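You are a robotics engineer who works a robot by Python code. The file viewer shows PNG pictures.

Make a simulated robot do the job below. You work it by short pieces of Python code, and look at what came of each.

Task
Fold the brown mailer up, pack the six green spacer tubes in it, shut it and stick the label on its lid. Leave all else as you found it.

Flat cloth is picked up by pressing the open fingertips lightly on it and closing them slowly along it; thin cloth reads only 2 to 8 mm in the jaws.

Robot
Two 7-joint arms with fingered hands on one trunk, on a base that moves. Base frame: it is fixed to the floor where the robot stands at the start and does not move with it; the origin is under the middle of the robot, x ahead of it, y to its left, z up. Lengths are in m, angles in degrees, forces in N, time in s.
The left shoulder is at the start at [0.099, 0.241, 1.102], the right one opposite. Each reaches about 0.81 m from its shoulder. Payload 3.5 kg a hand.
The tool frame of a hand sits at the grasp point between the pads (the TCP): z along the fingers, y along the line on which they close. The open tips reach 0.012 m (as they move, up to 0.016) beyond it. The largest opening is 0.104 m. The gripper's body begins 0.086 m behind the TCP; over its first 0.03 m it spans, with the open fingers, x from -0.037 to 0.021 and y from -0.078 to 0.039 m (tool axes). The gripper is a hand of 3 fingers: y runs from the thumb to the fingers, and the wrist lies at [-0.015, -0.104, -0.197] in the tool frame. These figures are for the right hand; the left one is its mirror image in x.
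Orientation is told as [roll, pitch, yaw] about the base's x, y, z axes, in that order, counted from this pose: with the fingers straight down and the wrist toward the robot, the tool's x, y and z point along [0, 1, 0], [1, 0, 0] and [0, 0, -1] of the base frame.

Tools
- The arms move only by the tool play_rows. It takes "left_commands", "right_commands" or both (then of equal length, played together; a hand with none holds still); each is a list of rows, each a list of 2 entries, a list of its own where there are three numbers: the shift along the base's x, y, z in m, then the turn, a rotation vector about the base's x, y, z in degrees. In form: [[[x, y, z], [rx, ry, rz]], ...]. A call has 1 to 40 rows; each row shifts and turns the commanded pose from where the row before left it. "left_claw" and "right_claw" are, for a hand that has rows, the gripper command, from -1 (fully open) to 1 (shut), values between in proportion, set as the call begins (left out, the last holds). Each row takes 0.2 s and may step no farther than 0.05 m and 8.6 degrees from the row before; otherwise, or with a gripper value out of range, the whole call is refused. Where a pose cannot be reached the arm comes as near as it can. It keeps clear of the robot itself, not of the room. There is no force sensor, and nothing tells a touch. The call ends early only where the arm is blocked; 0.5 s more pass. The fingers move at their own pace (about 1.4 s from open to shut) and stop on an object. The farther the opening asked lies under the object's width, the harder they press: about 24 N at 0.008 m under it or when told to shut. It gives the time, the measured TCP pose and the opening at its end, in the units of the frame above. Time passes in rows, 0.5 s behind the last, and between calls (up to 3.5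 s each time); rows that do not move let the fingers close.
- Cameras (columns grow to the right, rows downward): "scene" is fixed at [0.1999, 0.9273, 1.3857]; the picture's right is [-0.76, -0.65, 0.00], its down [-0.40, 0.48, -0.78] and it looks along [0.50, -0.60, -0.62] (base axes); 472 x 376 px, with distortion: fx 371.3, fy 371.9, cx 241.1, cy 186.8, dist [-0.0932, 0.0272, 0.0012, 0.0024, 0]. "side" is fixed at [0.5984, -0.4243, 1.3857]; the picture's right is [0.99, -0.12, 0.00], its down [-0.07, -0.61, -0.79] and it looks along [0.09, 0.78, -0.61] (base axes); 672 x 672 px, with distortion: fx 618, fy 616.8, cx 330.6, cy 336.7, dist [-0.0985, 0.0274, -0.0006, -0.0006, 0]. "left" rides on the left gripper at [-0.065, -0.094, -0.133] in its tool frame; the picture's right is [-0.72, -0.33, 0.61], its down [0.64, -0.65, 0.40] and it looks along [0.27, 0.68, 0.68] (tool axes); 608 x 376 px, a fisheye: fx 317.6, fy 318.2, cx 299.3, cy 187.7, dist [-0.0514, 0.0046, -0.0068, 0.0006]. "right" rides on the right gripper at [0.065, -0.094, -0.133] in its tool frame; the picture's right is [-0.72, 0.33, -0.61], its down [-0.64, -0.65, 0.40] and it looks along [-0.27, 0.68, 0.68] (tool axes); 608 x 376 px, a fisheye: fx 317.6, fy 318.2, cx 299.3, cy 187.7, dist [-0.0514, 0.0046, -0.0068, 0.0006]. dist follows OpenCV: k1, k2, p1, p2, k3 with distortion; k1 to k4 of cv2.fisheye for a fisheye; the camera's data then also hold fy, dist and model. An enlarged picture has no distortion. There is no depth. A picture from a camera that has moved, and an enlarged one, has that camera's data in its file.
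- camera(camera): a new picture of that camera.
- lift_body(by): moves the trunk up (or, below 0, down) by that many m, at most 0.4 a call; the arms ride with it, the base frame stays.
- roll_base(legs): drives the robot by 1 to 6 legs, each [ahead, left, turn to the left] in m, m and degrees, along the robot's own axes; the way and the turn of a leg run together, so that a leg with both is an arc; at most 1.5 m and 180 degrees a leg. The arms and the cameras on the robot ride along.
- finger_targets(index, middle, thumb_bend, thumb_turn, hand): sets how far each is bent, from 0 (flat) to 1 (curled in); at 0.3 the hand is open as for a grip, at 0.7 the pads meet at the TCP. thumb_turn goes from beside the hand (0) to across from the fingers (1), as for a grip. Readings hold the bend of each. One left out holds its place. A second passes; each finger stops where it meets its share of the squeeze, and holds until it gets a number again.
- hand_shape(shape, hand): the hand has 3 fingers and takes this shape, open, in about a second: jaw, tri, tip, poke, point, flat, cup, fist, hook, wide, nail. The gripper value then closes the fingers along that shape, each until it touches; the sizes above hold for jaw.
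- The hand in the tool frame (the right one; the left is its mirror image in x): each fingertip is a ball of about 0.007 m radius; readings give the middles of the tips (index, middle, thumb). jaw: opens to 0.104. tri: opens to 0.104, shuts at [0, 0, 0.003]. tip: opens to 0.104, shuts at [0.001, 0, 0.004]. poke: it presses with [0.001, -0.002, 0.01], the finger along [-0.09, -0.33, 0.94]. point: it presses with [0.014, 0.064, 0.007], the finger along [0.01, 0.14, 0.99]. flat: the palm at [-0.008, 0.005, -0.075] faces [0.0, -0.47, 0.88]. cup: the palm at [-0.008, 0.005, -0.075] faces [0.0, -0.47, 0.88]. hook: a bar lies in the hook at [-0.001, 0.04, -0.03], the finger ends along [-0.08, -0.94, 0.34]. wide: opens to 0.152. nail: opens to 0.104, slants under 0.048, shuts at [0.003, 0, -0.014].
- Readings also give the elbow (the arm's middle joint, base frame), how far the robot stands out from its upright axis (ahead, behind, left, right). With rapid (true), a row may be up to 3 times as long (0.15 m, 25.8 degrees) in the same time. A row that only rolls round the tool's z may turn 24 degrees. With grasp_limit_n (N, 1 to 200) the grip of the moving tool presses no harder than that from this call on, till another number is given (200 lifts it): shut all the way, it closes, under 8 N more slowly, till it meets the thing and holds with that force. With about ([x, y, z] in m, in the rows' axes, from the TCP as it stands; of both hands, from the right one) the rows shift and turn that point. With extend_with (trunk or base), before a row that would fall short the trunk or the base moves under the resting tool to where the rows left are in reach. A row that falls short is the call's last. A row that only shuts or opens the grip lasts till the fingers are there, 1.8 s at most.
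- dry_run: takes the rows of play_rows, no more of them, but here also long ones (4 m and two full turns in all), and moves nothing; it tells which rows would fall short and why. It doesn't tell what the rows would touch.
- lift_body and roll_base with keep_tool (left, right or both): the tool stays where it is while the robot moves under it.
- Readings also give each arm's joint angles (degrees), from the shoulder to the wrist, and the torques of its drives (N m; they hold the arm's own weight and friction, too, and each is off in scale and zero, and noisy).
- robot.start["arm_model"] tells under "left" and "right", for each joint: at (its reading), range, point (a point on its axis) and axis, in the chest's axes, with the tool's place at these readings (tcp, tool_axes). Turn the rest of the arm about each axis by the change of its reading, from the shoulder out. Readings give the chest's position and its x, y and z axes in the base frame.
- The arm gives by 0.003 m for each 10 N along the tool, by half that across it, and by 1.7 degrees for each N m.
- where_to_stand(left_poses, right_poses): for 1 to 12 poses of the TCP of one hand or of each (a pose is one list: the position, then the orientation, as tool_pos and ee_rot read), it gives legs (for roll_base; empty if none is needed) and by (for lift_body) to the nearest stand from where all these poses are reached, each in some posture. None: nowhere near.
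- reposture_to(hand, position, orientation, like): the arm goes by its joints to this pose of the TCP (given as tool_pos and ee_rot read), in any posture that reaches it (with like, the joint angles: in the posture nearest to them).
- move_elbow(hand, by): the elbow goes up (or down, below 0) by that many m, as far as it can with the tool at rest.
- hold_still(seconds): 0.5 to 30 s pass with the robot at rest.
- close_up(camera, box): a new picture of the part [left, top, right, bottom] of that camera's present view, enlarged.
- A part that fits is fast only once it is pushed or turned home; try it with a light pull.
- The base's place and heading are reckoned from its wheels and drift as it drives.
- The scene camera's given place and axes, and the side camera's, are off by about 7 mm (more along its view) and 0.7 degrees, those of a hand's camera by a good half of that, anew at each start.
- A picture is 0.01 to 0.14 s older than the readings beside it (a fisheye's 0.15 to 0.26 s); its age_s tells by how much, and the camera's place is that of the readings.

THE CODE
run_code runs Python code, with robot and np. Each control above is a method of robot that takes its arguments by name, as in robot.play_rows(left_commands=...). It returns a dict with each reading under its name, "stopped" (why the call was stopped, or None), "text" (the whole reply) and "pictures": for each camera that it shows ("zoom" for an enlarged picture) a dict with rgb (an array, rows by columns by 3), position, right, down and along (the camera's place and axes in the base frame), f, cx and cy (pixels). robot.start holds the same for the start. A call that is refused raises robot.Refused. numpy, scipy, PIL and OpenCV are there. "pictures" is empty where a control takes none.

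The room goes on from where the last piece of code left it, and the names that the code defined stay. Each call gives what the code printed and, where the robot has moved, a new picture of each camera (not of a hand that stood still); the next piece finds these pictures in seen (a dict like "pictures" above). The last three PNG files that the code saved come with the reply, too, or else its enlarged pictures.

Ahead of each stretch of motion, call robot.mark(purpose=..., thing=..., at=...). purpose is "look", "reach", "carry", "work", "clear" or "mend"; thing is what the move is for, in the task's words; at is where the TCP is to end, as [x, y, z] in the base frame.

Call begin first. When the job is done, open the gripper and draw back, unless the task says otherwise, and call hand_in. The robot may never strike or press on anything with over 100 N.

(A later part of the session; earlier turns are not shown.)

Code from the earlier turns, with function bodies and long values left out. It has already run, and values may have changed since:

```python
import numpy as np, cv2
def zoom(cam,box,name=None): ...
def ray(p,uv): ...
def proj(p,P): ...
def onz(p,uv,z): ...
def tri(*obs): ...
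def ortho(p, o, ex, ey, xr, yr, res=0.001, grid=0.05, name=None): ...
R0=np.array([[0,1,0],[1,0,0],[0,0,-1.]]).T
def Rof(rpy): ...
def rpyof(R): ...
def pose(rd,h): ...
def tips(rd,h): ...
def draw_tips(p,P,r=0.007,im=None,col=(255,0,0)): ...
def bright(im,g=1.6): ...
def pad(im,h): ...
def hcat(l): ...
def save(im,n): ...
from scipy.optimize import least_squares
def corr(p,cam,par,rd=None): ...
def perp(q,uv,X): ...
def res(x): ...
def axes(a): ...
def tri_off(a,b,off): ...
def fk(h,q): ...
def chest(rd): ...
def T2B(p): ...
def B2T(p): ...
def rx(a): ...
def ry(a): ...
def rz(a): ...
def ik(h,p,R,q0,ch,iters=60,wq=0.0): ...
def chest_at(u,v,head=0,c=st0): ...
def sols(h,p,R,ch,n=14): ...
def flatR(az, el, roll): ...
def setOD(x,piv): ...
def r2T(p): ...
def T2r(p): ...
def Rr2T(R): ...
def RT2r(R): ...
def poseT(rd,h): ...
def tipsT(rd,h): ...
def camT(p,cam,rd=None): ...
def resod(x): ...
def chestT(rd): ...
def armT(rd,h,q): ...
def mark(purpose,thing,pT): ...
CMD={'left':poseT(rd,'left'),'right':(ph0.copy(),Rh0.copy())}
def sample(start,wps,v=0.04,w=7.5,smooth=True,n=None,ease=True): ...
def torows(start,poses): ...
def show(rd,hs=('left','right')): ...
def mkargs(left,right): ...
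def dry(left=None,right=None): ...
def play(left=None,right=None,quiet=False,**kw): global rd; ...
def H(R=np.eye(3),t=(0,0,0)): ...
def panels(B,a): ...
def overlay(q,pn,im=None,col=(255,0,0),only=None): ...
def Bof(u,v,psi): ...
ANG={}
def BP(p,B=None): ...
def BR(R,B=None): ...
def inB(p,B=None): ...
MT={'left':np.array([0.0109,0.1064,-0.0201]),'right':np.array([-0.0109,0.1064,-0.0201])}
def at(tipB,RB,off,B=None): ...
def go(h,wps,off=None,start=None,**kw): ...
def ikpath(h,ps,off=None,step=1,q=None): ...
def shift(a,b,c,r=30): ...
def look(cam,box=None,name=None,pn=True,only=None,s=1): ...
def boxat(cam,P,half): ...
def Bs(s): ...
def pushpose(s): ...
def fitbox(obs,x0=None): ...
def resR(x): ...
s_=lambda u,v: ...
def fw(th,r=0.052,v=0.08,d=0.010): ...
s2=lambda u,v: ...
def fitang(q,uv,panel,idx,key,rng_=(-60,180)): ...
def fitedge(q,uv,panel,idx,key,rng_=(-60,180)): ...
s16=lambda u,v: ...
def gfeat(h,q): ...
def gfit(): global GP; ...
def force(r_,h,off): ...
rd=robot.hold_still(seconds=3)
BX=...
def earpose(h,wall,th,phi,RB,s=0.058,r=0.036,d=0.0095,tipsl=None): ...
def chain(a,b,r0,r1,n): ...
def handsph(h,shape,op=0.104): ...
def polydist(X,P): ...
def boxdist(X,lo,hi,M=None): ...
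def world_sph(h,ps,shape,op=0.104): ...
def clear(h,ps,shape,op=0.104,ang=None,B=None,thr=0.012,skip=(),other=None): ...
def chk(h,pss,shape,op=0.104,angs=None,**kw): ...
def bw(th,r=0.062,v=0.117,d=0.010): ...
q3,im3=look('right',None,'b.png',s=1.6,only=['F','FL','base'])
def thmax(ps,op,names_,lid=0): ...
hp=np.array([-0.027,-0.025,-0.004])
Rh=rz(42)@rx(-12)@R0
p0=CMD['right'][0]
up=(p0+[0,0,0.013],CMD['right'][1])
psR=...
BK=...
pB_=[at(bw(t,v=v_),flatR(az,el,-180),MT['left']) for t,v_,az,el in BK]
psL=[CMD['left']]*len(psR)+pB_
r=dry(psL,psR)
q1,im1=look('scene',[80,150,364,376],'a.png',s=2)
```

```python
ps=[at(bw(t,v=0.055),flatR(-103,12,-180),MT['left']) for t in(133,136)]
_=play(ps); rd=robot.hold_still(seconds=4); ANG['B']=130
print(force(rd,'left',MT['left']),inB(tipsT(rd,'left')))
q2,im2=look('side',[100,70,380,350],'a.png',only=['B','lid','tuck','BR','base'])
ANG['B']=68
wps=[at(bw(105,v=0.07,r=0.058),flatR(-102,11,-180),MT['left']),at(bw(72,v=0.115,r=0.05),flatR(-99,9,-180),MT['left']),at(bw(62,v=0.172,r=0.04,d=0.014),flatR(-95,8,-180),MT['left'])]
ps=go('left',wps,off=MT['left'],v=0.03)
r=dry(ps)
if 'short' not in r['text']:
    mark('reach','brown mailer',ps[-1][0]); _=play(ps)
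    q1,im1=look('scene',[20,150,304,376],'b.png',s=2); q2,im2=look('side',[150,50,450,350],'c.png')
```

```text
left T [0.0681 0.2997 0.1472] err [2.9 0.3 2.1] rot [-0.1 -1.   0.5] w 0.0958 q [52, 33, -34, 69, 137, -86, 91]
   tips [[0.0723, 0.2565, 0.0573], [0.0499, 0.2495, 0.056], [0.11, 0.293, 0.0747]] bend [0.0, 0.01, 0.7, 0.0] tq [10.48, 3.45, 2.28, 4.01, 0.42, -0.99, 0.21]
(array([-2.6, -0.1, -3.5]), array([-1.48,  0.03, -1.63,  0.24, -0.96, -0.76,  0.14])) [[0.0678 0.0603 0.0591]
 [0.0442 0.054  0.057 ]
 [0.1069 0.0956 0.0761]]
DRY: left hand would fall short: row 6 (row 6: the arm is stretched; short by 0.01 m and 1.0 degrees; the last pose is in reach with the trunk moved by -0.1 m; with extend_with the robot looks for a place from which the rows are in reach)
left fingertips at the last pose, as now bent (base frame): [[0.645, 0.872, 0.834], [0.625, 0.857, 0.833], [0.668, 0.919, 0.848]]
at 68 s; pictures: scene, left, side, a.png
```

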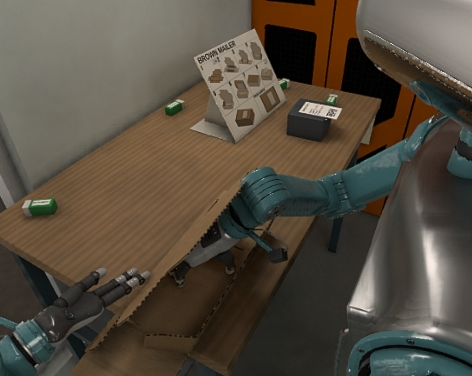

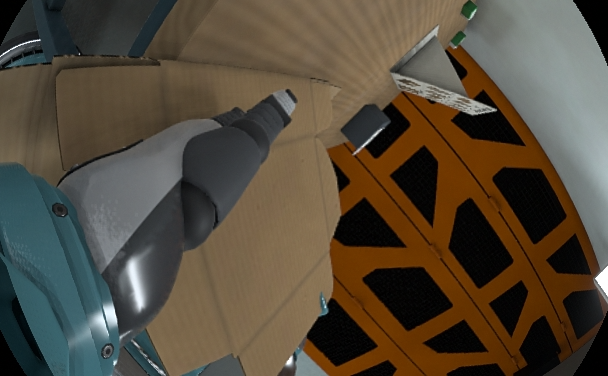

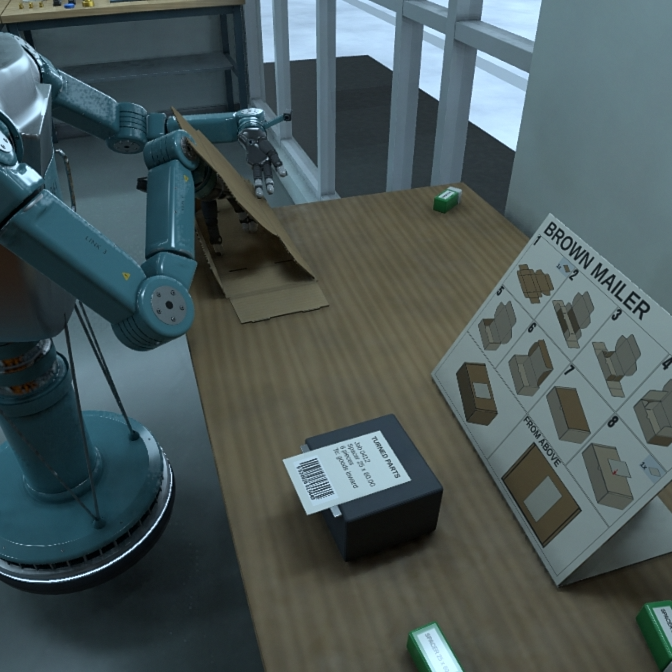

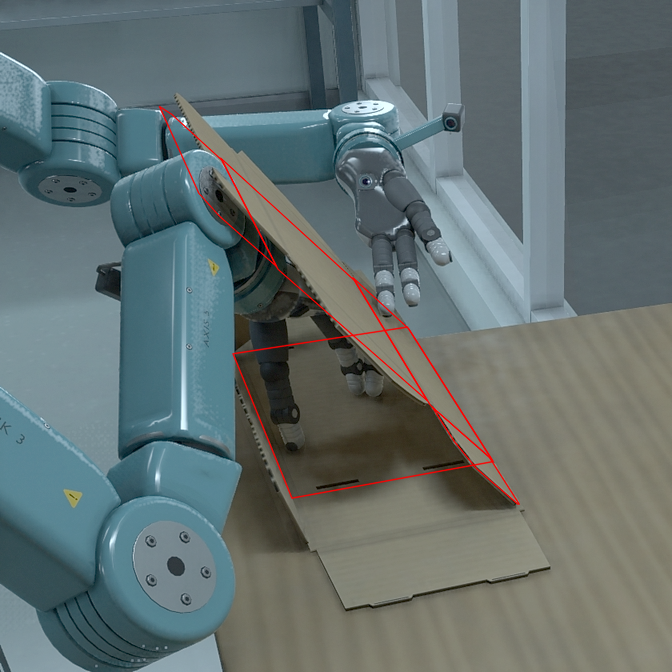

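```python
wps=[at(bw(105,v=0.07,r=0.058),flatR(-100,11,-180),MT['left']),at(bw(72,v=0.115,r=0.05),flatR(-92,9,-180),MT['left']),at(bw(62,v=0.172,r=0.04,d=0.014),flatR(-86,9,-180),MT['left'])]
ps=go('left',wps,off=MT['left'],v=0.03)
r=dry(ps)
if 'short' not in r['text']:
    mark('reach','brown mailer',ps[-1][0]); _=play(ps)
    q1,im1=look('scene',[20,150,304,376],'b.png',s=2); q2,im2=look('side',[150,50,450,350],'c.png')
```

```text
DRY: every row is in reach
left fingertips at the last pose, as now bent (base frame): [[0.643, 0.875, 0.835], [0.625, 0.857, 0.833], [0.658, 0.925, 0.849]]
left T [0.1143 0.4292 0.1204] err [ 0.   1.8 -0.4] rot [ 0.1 -0.3 -0. ] w 0.0958 q [51, 37, -25, 49, 139, -91, 82]
   tips [[0.1298, 0.3842, 0.0327], [0.1098, 0.3711, 0.0286], [0.1559, 0.4307, 0.0474]] bend [0.0, 0.0, 0.7, 0.0] tq [11.52, 5.24, 3.03, 3.35, 0.85, -0.19, -0.06]
at 70 s; pictures: scene, left, side, b.png, c.png
```

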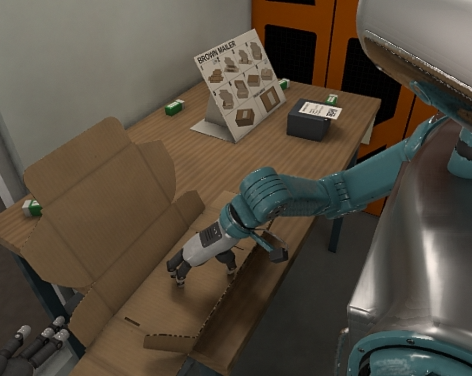

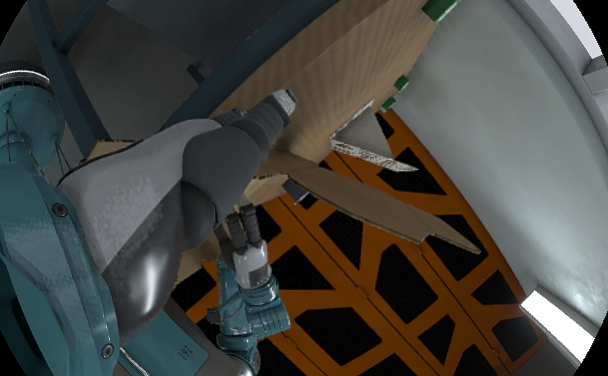

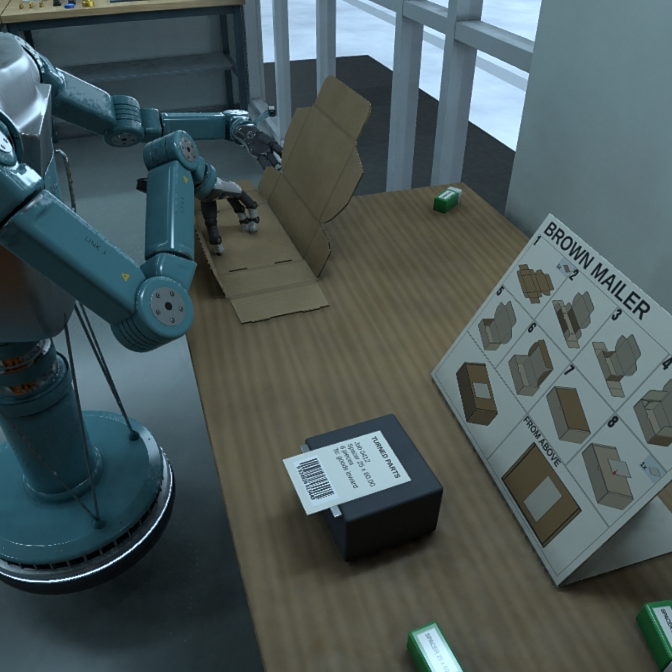

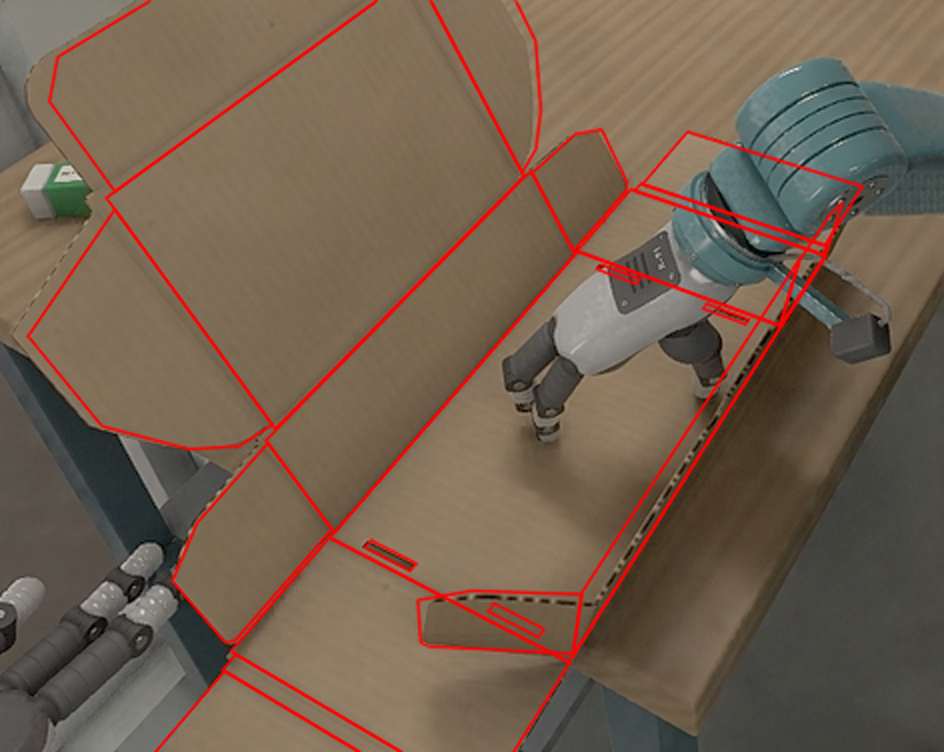

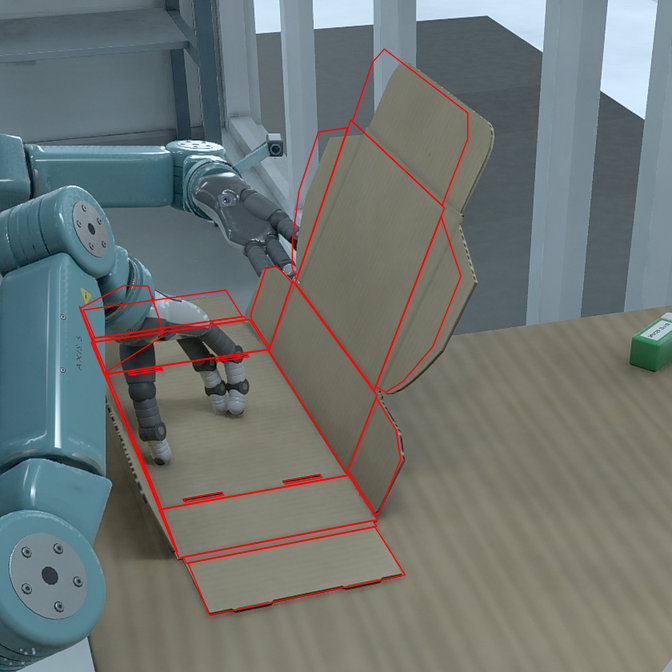

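```python
ANG.update(B=66,lid=-3,F=75)
EB=[(2,67,-87,0.055),(20,72,-89,0.055),(40,74,-90,0.055),(60,72,-90,0.055),(80,69,-89,0.056),(98,66,-86,0.058),(113,64,-84,0.06),(126,62,-82,0.062),(134,61,-81,0.063)]
ps=[earpose('left','B',th_,ph,flatR(az,9,-178),s=s,r=0.034) for ph,th_,az,s in EB]
chk('left',ps,'flat',angs=[{'B':e[1],'BL':e[0]} for e in EB],thr=0.004,other=world_sph('right',poseT(rd,'right'),'jaw',0.08))
r=dry(ps)
if 'short' not in r['text']:
    mark('work','brown mailer',ps[-1][0]); _=play(ps); rd=robot.hold_still(seconds=3); ANG.update(BL=131,B=61)
    print(force(rd,'left',MT['left']),inB(tipsT(rd,'left')))
    q1,im1=look('scene',[60,220,256,376],'a.png',s=2,only=['B','BL','FL','F','base']); q3,im3=look('right',None,'b.png',s=1.6,only=['B','BL','FL','base'])
```

```text
0 [('BL', 'middle', -2)]
  1 [('BL', 'middle', 0)]
  2 [('BL', 'middle', 0)]
  3 [('BL', 'middle', 0)]
  4 [('BL', 'middle', 0)]
  5 [('BL', 'middle', 0)]
  6 [('BL', 'middle', 0)]
  7 [('BL', 'middle', 1), ('BL', 'index', 1)]
  8 [('BL', 'index', 1), ('BL', 'middle', 3)]
DRY: every row is in reach
left fingertips at the last pose, as now bent (base frame): [[0.601, 0.779, 0.862], [0.585, 0.761, 0.858], [0.612, 0.831, 0.878]]
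left T [0.0472 0.3417 0.1468] err [-0.5  1.3 -1.3] rot [ 0.3 -0.1 -0.4] w 0.0958 q [30, 43, -22, 93, 140, -61, 90]
   tips [[0.0705, 0.2975, 0.0601], [0.0494, 0.2842, 0.0597], [0.0908, 0.347, 0.0752]] bend [0.0, 0.01, 0.7, 0.0] tq [8.21, 6.04, 4.13, 3.51, 0.59, 0.1, -0.02]
(array([ 0.4, -0.1,  0. ]), array([ 0.76, -0.03,  0.2 ,  0.14, -0.08,  0.07, -0.02])) [[0.0693 0.1014 0.0596]
 [0.0479 0.0886 0.0546]
 [0.0913 0.1502 0.0747]]
at 75 s; pictures: scene, left, side, a.png, b.png
```

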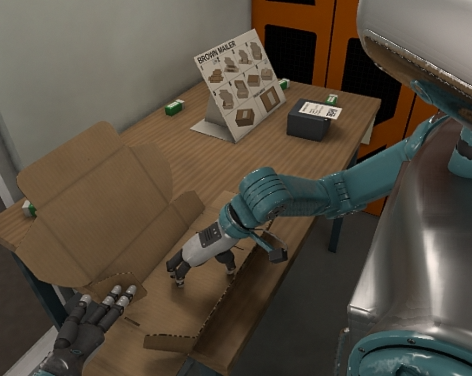

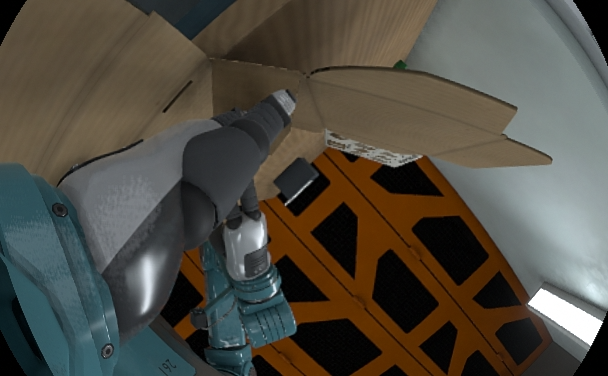

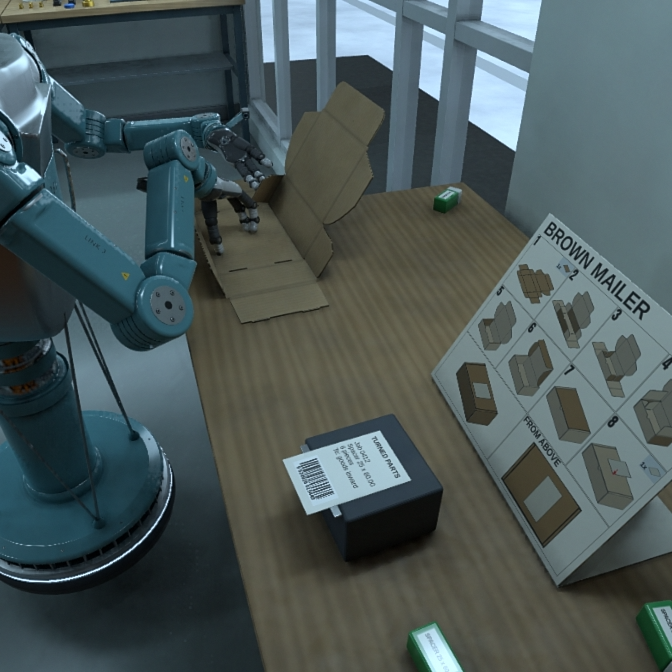

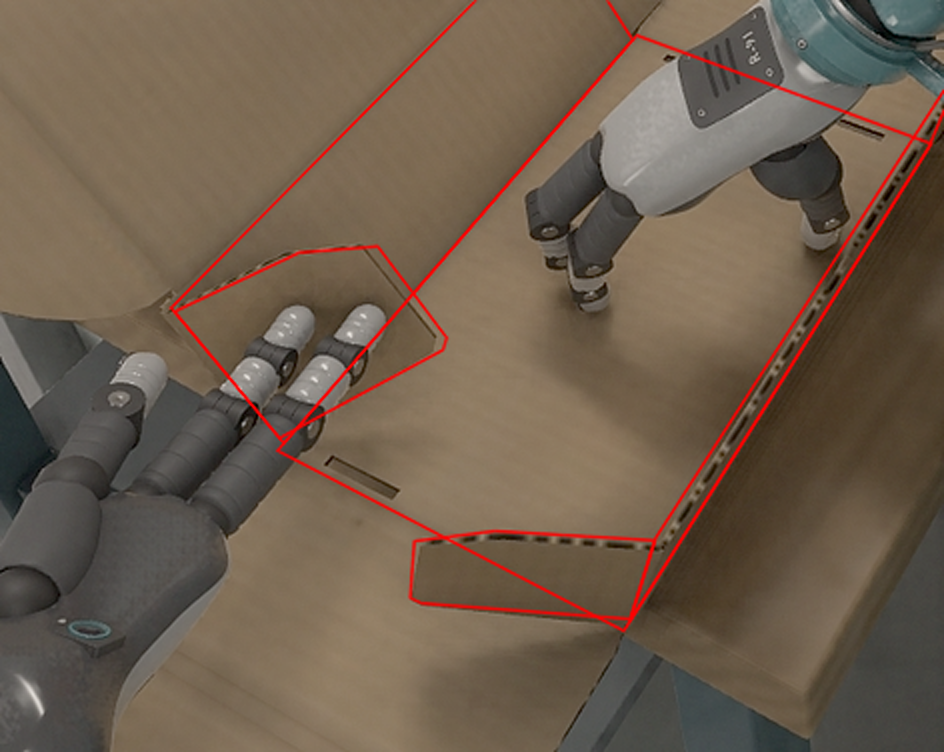

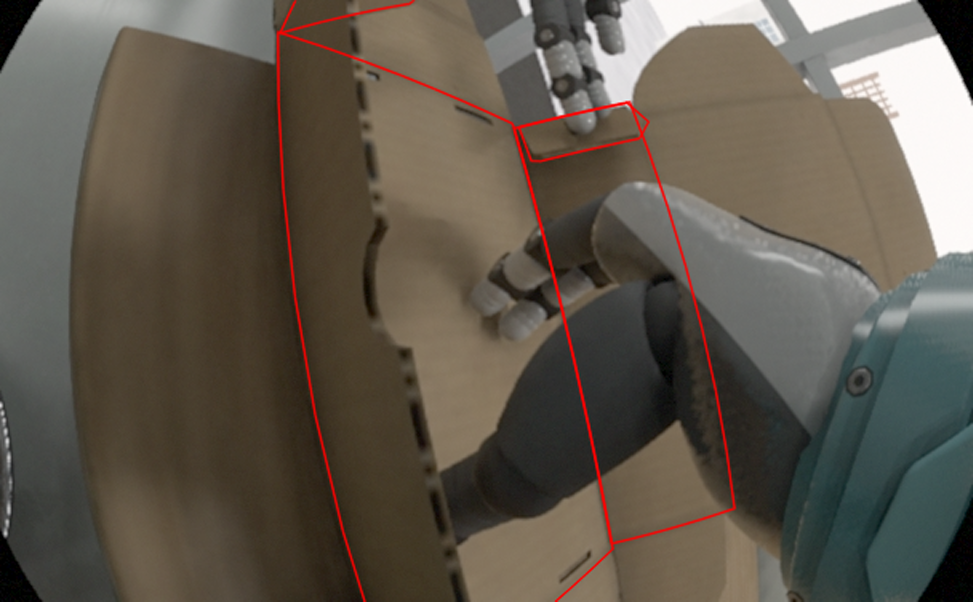

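```python
ANG.update(B=64,BL=68,lid=-3)
def jawR(az,g,roll=0): return rz(az)@ry(-g)@rx(roll)@R0
def FTIP(op): return np.array([0,op/2+0.0065,0.004])
def TTIP(op): return np.array([0,-op/2-0.0068,0.0026])
def sidep(h,x,w,g,op,daz=0,u=0.0,thumb=False):
    sv=1 if h=='left' else -1
    return at([u,sv*(0.126+x),w],jawR(-sv*(90-daz),g),TTIP(op) if thumb else FTIP(op))
OP=0.07
# leave the ear, roll over, wait outside the flap
wps=[at([0.035,0.17,0.065],flatR(-82,9,-150),MT['left']),at([0.02,0.25,0.065],flatR(-76,2,-85),MT['left'])]
pre=sidep('left',0.185,0.0,60,OP,daz=22,u=-0.005)
psA=go('left',wps+[pre],off=MT['left'],v=0.045,w=8.4); print(len(psA),inB(psA[-1][0]+psA[-1][1]@MT['left']))
chk('left',psA,'flat'); q=ikpath('left',psA,MT['left'],step=6)
S1=[(0.165,-0.028,63,20),(0.140,-0.030,65,18),(0.133,-0.005,65,16),(0.128,0.028,65,14),(0.116,0.058,65,12),(0.097,0.085,65,9),(0.072,0.105,65,6),(0.044,0.118,65,4),(0.016,0.122,65,2)]
psB=[sidep('left',x,w,g,OP,daz) for x,w,g,daz in S1]
al=[0,0,10,22,35,48,60,72,84]
chk('left',psB,'jaw',OP,angs=[{'oL':a} for a in al],thr=0.006); q=ikpath('left',psB,FTIP(OP),step=2,q=q)
r=dry(psA+psB)
```

```text
23 [0.0094 0.3043 0.0683]
  0 [('BL', 'middle', -10), ('BL', 'index', -8)]
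  1 [('BL', 'index', -8), ('BL', 'middle', -5)]
  2 [('BL', 'middle', -4), ('BL', 'index', 11)]
0 [ 28.  44. -19.  93. 140. -64.  85.] 0.0 tip [0.046 0.103 0.058] wr [-0.007  0.566  0.093] el [-0.28  0.63  0.09]
6 [ 20.  45.  -0.  85. 136. -92.  38.] 0.0 tip [0.028 0.21  0.065] wr [-0.034  0.673  0.091] el [-0.31  0.64  0.1 ]
12 [  15.   41.   12.   79.  126. -101.  -14.] 0.0 tip [0.018 0.258 0.065] wr [-0.065  0.717  0.064] el [-0.33  0.63  0.08]
18 [ 13.  32.  23.  72. 119. -99. -66.] 0.0 tip [0.012 0.293 0.067] wr [-0.103  0.733  0.01 ] el [-0.34  0.59  0.05]
22 [  19.   28.   26.   61.  118. -101.  -98.] 0.0 tip [0.009 0.304 0.068] wr [-0.097  0.737 -0.026] el [-0.31  0.58  0.05]
  1 [('iL', 'middle', 1)]
  2 [('iL', 'middle', 0)]
  3 [('iL', 'middle', 0)]
  4 [('iL', 'middle', 2)]
  5 [('iL', 'middle', 3), ('iL', 'index', 6)]
  6 [('iL', 'middle', 1), ('iL', 'index', 1)]
  7 [('iL', 'index', -4), ('iL', 'middle', -3)]
  8 [('iL', 'middle', -6), ('iL', 'index', -6)]
0 [  24.   26.   22.   49.  116. -105. -107.] 0.0 tip [-0.     0.291 -0.028] wr [-0.083  0.718 -0.067] el [-0.29  0.57  0.05]
2 [  23.   23.   21.   57.  117. -104. -101.] 0.0 tip [ 0.     0.259 -0.005] wr [-0.065  0.69  -0.052] el [-0.29  0.55  0.04]
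4 [  22.   23.   21.   72.  120. -100.  -88.] 0.0 tip [-0.     0.242  0.058] wr [-0.047  0.676  0.011] el [-0.3   0.55  0.04]
6 [ 25.  22.  16.  82. 121. -97. -78.] 0.0 tip [-0.     0.198  0.105] wr [-0.021  0.636  0.058] el [-0.28  0.54  0.04]
8 [ 27.  18.  11.  87. 119. -93. -74.] 0.0 tip [0.    0.142 0.122] wr [-0.002  0.58   0.075] el [-0.27  0.52  0.03]
DRY: every row is in reach
left fingertips at the last pose, as now bent (base frame): [[0.513, 0.802, 0.985], [0.537, 0.8, 0.992], [0.474, 0.83, 0.958]]
at 75 s; pictures: scene, side
```

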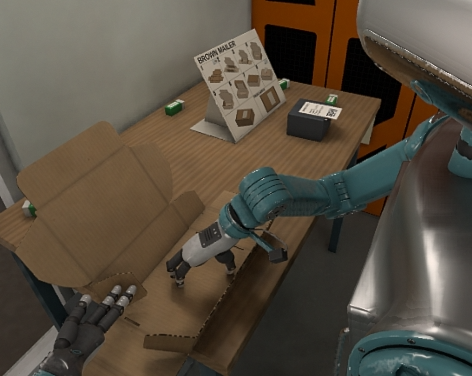

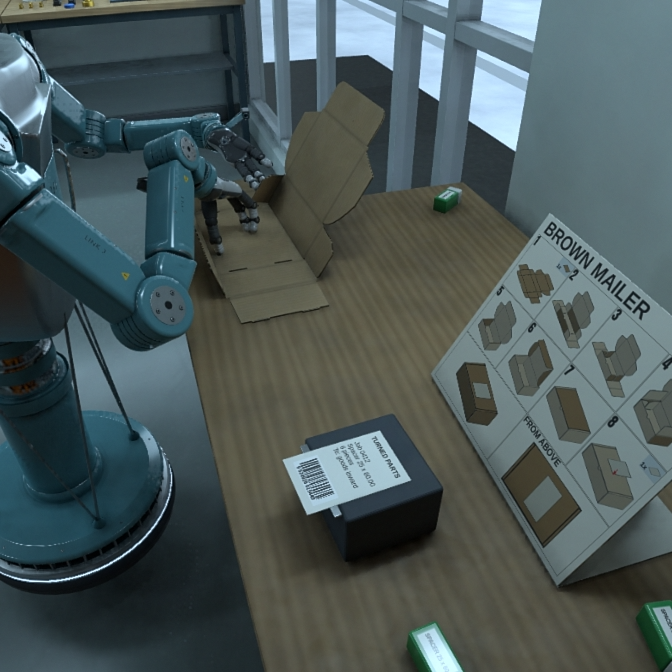

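```python
mark('reach','brown mailer',psA[-1][0]); _=play(psA,quiet=True)
rd=robot.hand_shape(shape='jaw',hand='left'); show(rd,['left']); print(rd['left_fingertips'])
q1,im1=look('scene',[40,220,236,376],'a.png',s=2,only=['B','BL','FL','F','base']); q2,im2=look('side',[170,100,340,270],'b.png',only=['B','BL','FL','F','lid','oL','iL'])
```

```text
left T [-0.0205  0.528  -0.0345] err [ 0.1  1.2 -0.6] rot [ 0.  -0.   0.1] w 0.0976 q [19, 28, 27, 61, 117, -102, -98]
   tips [[-0.0133, 0.4965, 0.0172], [0.0034, 0.5, 0.0192], [-0.038, 0.5452, -0.0815]] bend [0.29, 0.27, 0.32, 0.9] tq [6.35, 8.85, 2.12, 3.6, 0.76, 0.01, 0.08]
[[-0.0062, 0.0606, 0.0016], [0.0104, 0.0642, 0.0037], [-0.009, -0.0521, 0.0037]]
at 81 s; pictures: scene, left, side, a.png, b.png
```

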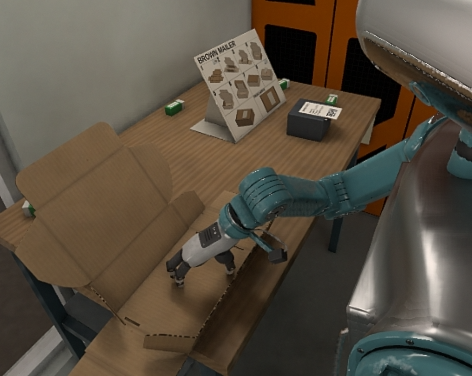

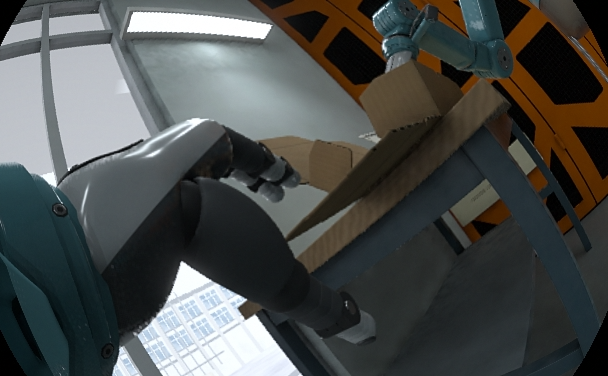

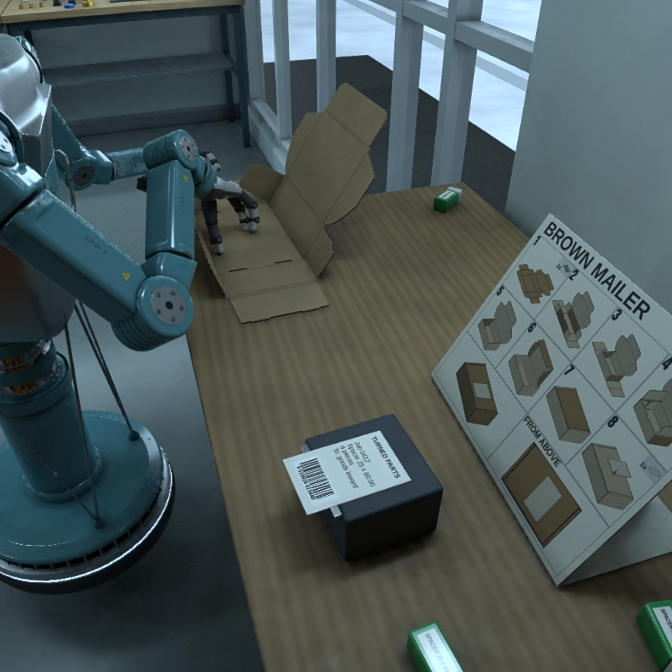

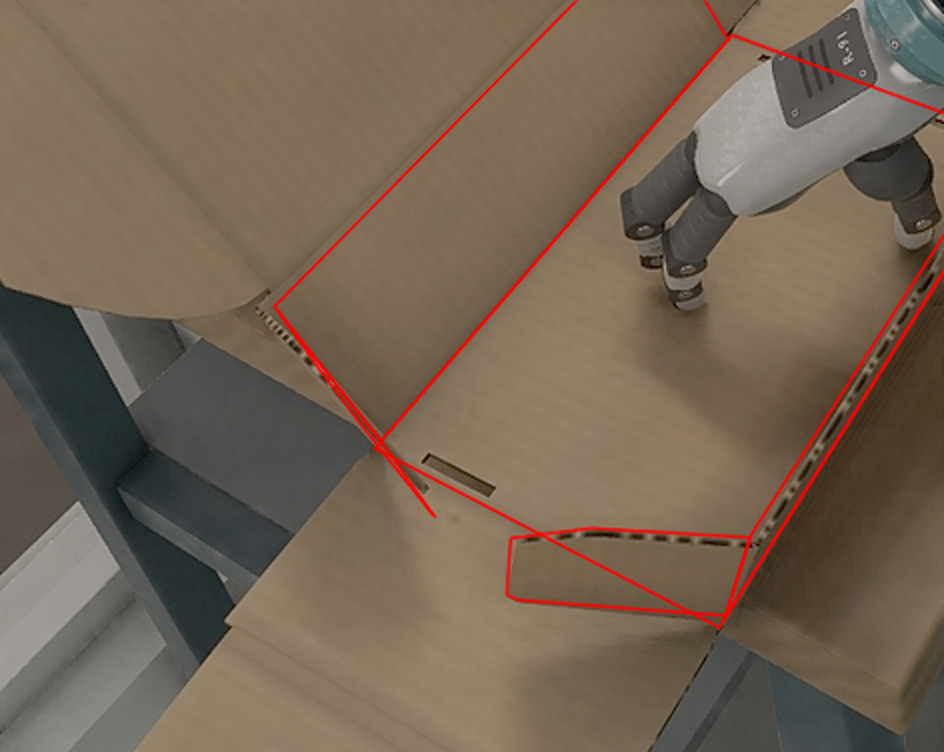

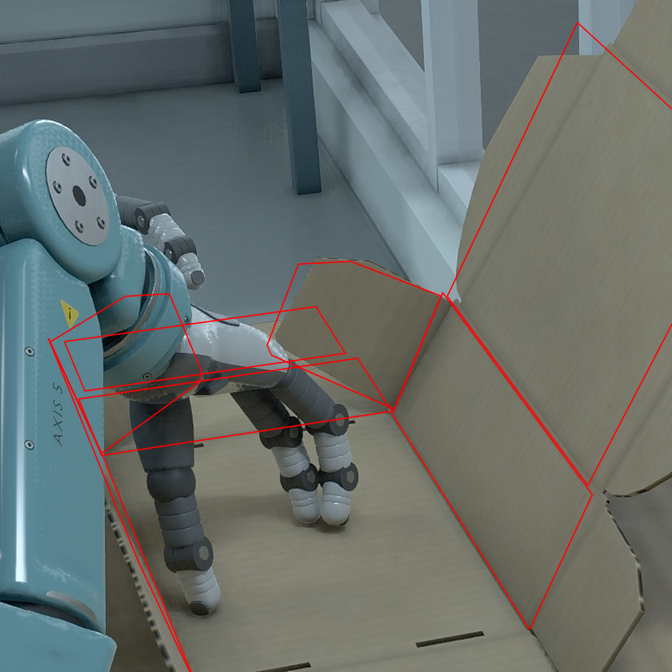

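```python
print('B',fitang(q2,(607,493),'B',1,'B',(0,135)),fitang(q2,(458,300),'B',2,'B',(0,135)))
ANG['B']=57; print('BL',fitang(q2,(317,259),'BL',3,'BL',(0,135)),fitang(q1,s2(428,490),'BL',2,'BL',(0,135)))
ANG['BL']=66
def claw(op): return float(np.clip(1-2*op/0.104,-1,1))
ps=[sidep('left',0.18,-0.016,62,OP,daz=21)]+psB[:-1]
mark('work','brown mailer',ps[-1][0]); _=play(ps,left_claw=claw(OP)); ANG['oL']=68
print(force(rd,'left',FTIP(OP)),inB(tipsT(rd,'left')))
q1,im1=look('scene',[40,220,236,376],'a.png',s=2,only=['B','BL','FL','F','oL','iL']); q2,im2=look('side',[170,100,340,270],'b.png',only=['B','BL','FL','F','lid','oL','iL'])
```

```text
B (np.float64(58.5), np.float64(2.8)) (np.float64(56.0), np.float64(0.5))
BL (np.float64(77.5), np.float64(0.9)) (np.float64(71.0), np.float64(1.0))
left T [-0.0044  0.3858  0.0796] err [-1.1  0.8 -2.5] rot [ 0.2 -0.2  0. ] w 0.07 q [26, 19, 15, 86, 119, -96, -75]
   tips [[-0.0079, 0.364, 0.1153], [0.0091, 0.3661, 0.1156], [-0.0058, 0.4013, 0.0396]] bend [0.44, 0.43, 0.43, 0.99] tq [7.63, 4.26, 1.25, 3.83, 0.93, 0.16, 0.05]
(array([-0.4, -0.7, -0. ]), array([-0.  , -0.09, -0.35, -0.06,  0.  , -0.1 ,  0.  ])) [[-0.0067  0.1704  0.1153]
 [ 0.0103  0.1719  0.1156]
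 [-0.0035  0.2075  0.0396]]
at 83 s; pictures: scene, left, side, a.png, b.png
```

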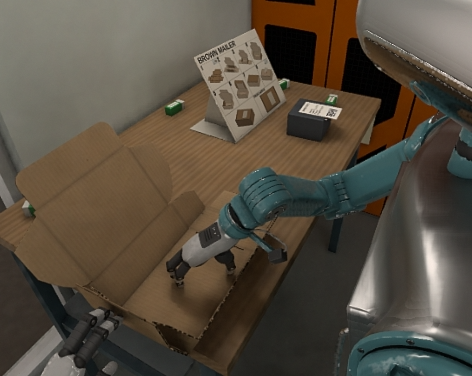

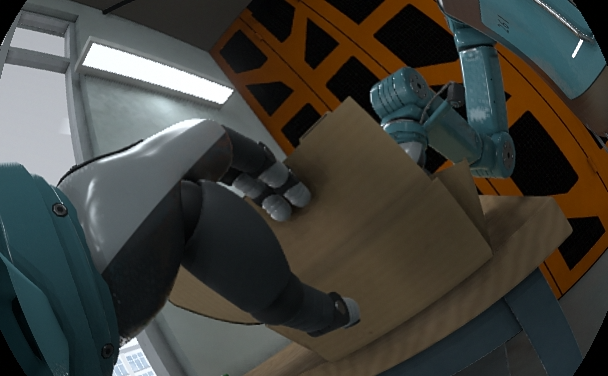

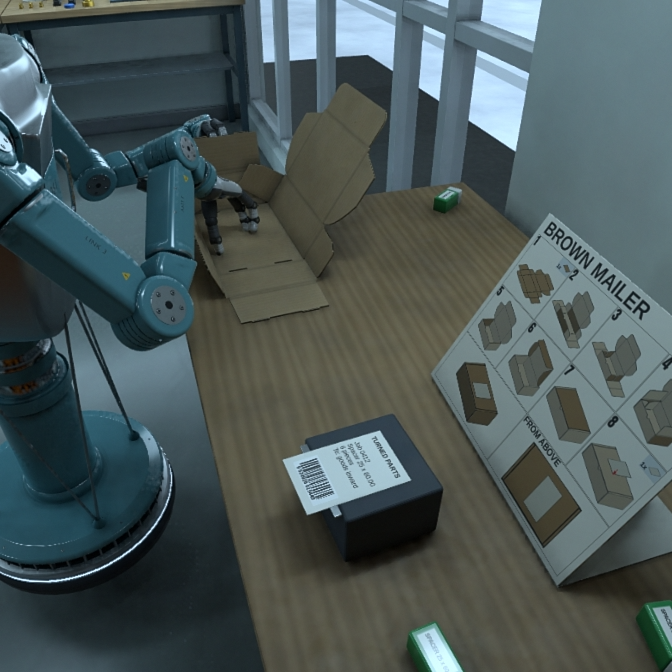

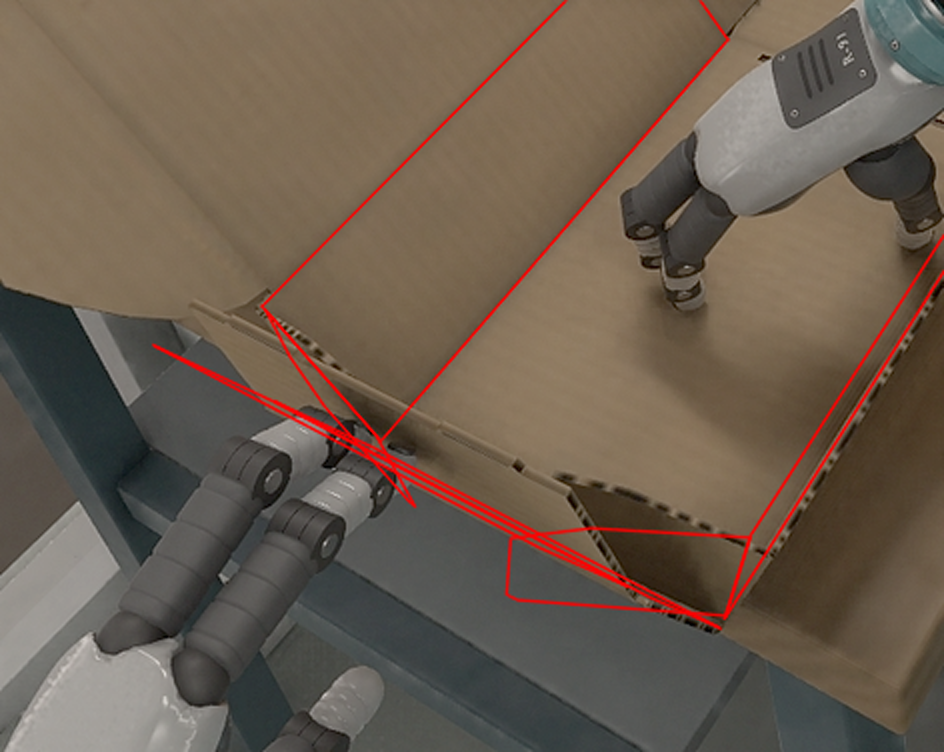

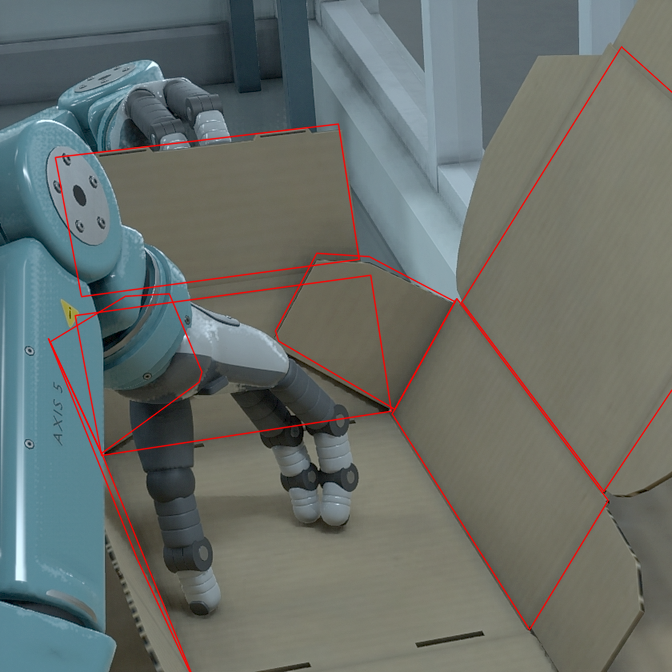

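```python
ps=[sidep('left',x,w,g,OP,daz,thumb=True) for x,w,g,daz in[(0.058,0.044,65,2),(0.034,0.043,64.5,0),(0.018,0.041,62.5,0),(0.0115,0.040,60,0)]]
mark('work','brown mailer',ps[-1][0]); _=play(ps); ANG.update(oL=88,sL=27,iL=25,BL=92,FL=90,F=72)
print(force(rd,'left',FTIP(OP)),inB(tipsT(rd,'left')))
q1,im1=look('scene',[40,220,236,376],'a.png',s=2,only=['B','BL','FL','F','oL','iL']); q2,im2=look('side',[170,100,340,270],'b.png',only=['B','BL','FL','F','lid','oL','iL'])
```

```text
left T [0.0012 0.3142 0.0775] err [ 0.6  1.5 -0. ] rot [-0.3 -0.4  0.1] w 0.0701 q [28, 16, 6, 90, 112, -91, -73]
   tips [[-0.0035, 0.2893, 0.1127], [0.0123, 0.2902, 0.1104], [0.0008, 0.3329, 0.0389]] bend [0.43, 0.44, 0.43, 0.99] tq [8.3, 1.79, 0.62, 4.53, 0.36, 0.38, 0.07]
(array([ 0.8, -3.8, -1.3]), array([ 0.06, -0.96, -0.9 ,  0.57, -0.58,  0.08,  0.02])) [[-0.0048  0.0955  0.1127]
 [ 0.011   0.0959  0.1104]
 [ 0.0009  0.139   0.0389]]
at 85 s; pictures: scene, left, side, a.png, b.png
```

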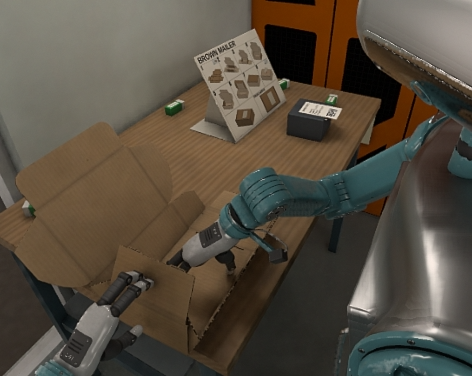

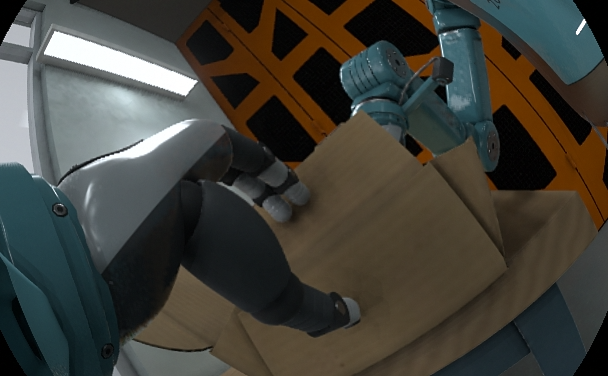

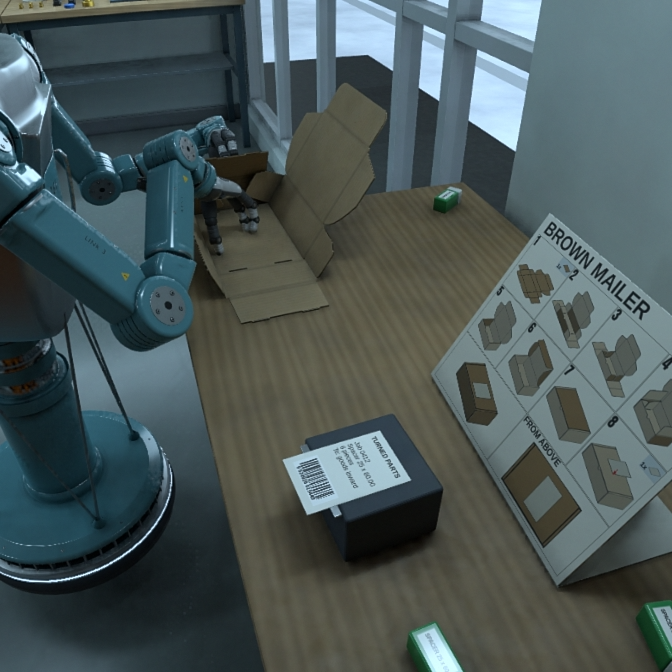

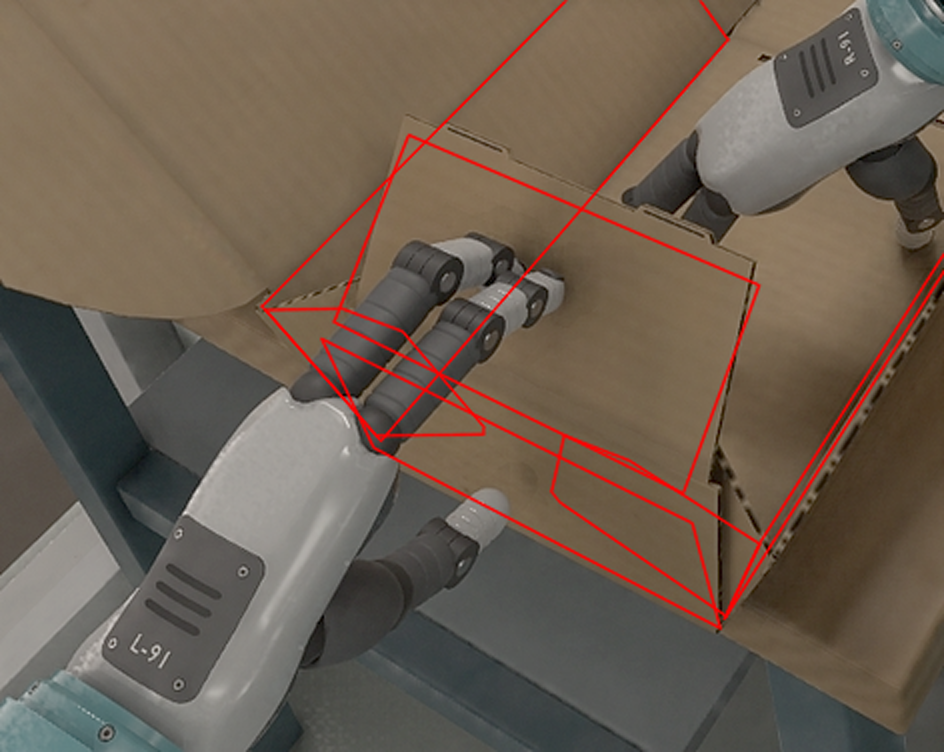

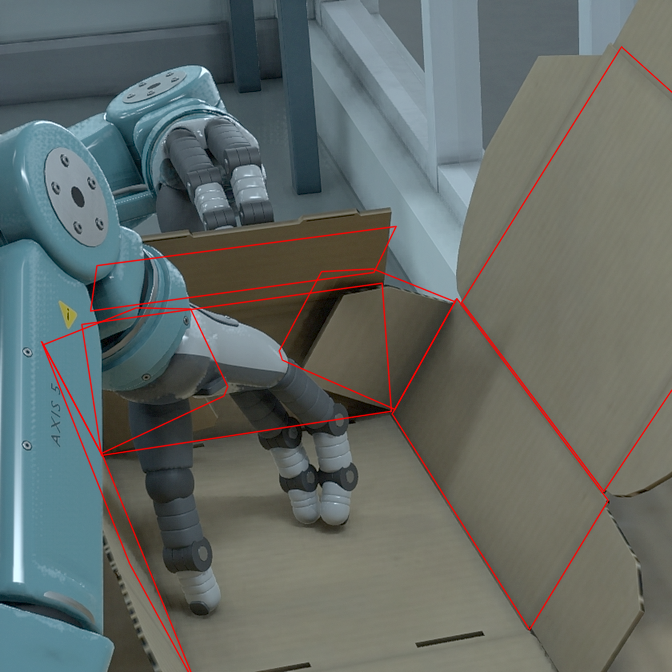

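```python
def fitmany(keys,obs,prior=0.02):
    x0=np.array([ANG.get(k,0.) for k in keys],float)
    def f(x):
        pn=panels(BX,{**ANG,**dict(zip(keys,x))}); return np.r_[np.concatenate([perp(q,uv,pn[n][i]) for q,uv,n,i in obs])*1000,(x-x0)*prior]
    s=least_squares(f,x0); ANG.update(zip(keys,s.x.round(1).tolist())); print({k:ANG[k] for k in keys},'rms',np.sqrt(2*s.cost/len(obs)).round(1))
pn=panels(BX,ANG); print(inB(pn['oL']),inB(pn['iL']))
fitmany(['oL','sL','iL'],[(q1,s2(719,487),'oL',2),(q1,s2(755,263),'iL',2),(q1,s2(405,117),'iL',1),(q2,(391,210),'iL',1)])
fitmany(['BL','B'],[(q2,(343,294),'BL',3),(q2,(458,300),'B',2)])
print(inB(panels(BX,ANG)['iL']),inB(panels(BX,ANG)['BL']))
q4,im4=look('left',None,'a.png',s=1.6,only=['B','BL','FL','F','oL','iL']); q3,im3=look('right',[120,0,400,200],'b.png',only=['B','BL','FL','F','oL','iL'])
```

```text
[[ 0.08    0.126   0.    ]
 [ 0.08    0.1285  0.073 ]
 [-0.08    0.1285  0.073 ]
 [-0.08    0.126   0.    ]] [[ 0.075   0.1247  0.0811]
 [ 0.075   0.0711  0.1261]
 [-0.075   0.0711  0.1261]
 [-0.075   0.1247  0.0811]]
{'oL': 99.8, 'sL': -16.1, 'iL': 45.3} rms 1.4
{'BL': 111.8, 'B': 56.5} rms 0.7
[[ 0.075   0.1146  0.0809]
 [ 0.075   0.0705  0.1353]
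 [-0.075   0.0705  0.1353]
 [-0.075   0.1146  0.0809]] [[0.0812 0.1225 0.0025]
 [0.0254 0.0958 0.0394]
 [0.0245 0.0943 0.0448]
 [0.051  0.0943 0.0848]
 [0.0775 0.1036 0.0828]
 [0.1187 0.1225 0.0592]]
at 85 s; pictures: a.png, b.png
```

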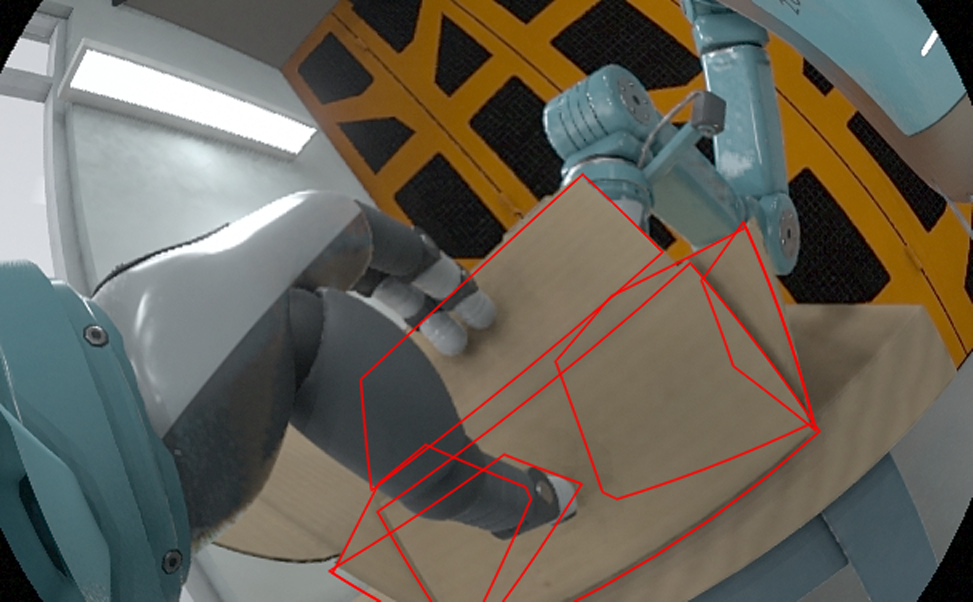

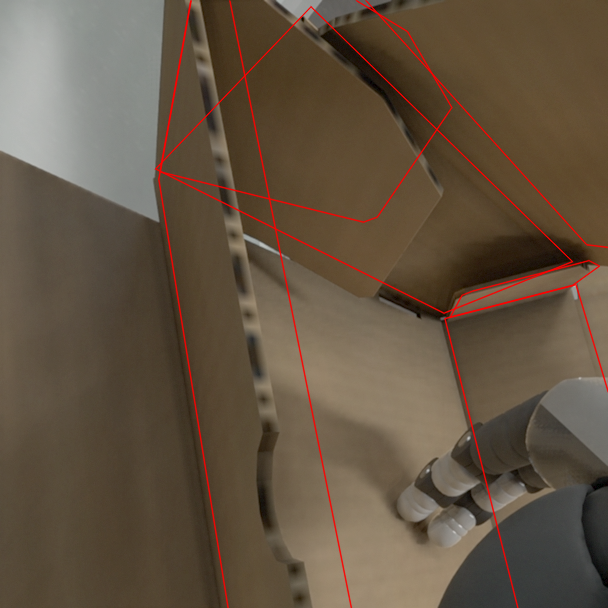

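```python
ps=[sidep('left',x,w,g,OP,0,thumb=True) for x,w,g in[(0.010,0.042,53),(0.009,0.044,45),(0.009,0.046,37),(0.009,0.047,30),(0.009,0.046,25)]]
mark('work','brown mailer',ps[-1][0]); _=play(ps); ANG.update(oL=97,sL=45,iL=45,BL=105,FL=105,F=82,B=78)
print(force(rd,'left',FTIP(OP)),inB(tipsT(rd,'left')))
q1,im1=look('scene',[60,220,256,376],'a.png',s=2,only=['B','BL','FL','F','oL','iL']); q2,im2=look('side',[170,100,340,270],'b.png',only=['B','BL','FL','F','lid','oL','iL']); q3,im3=look('right',[120,0,400,200],'c.png',pn=False)
```

```text
left T [0.0013 0.2949 0.0702] err [0.  2.8 4.2] rot [-0.5 -0.3  0.2] w 0.0707 q [38, 25, -10, 106, 88, -89, -50]
   tips [[-0.0026, 0.2543, 0.0849], [0.0134, 0.2551, 0.0859], [-0.0, 0.3323, 0.0491]] bend [0.43, 0.43, 0.43, 0.99] tq [6.12, 2.53, 0.06, 2.09, -0.45, -0.18, -0.01]
(array([ 0.3, -4.2, -8.2]), array([-3.09, -0.06, -2.67, -1.11, -1.1 , -0.7 , -0.05])) [[-0.0051  0.0605  0.0849]
 [ 0.011   0.0607  0.0859]
 [ 0.0001  0.1384  0.0491]]
at 86 s; pictures: scene, left, side, a.png, b.png, c.png
```

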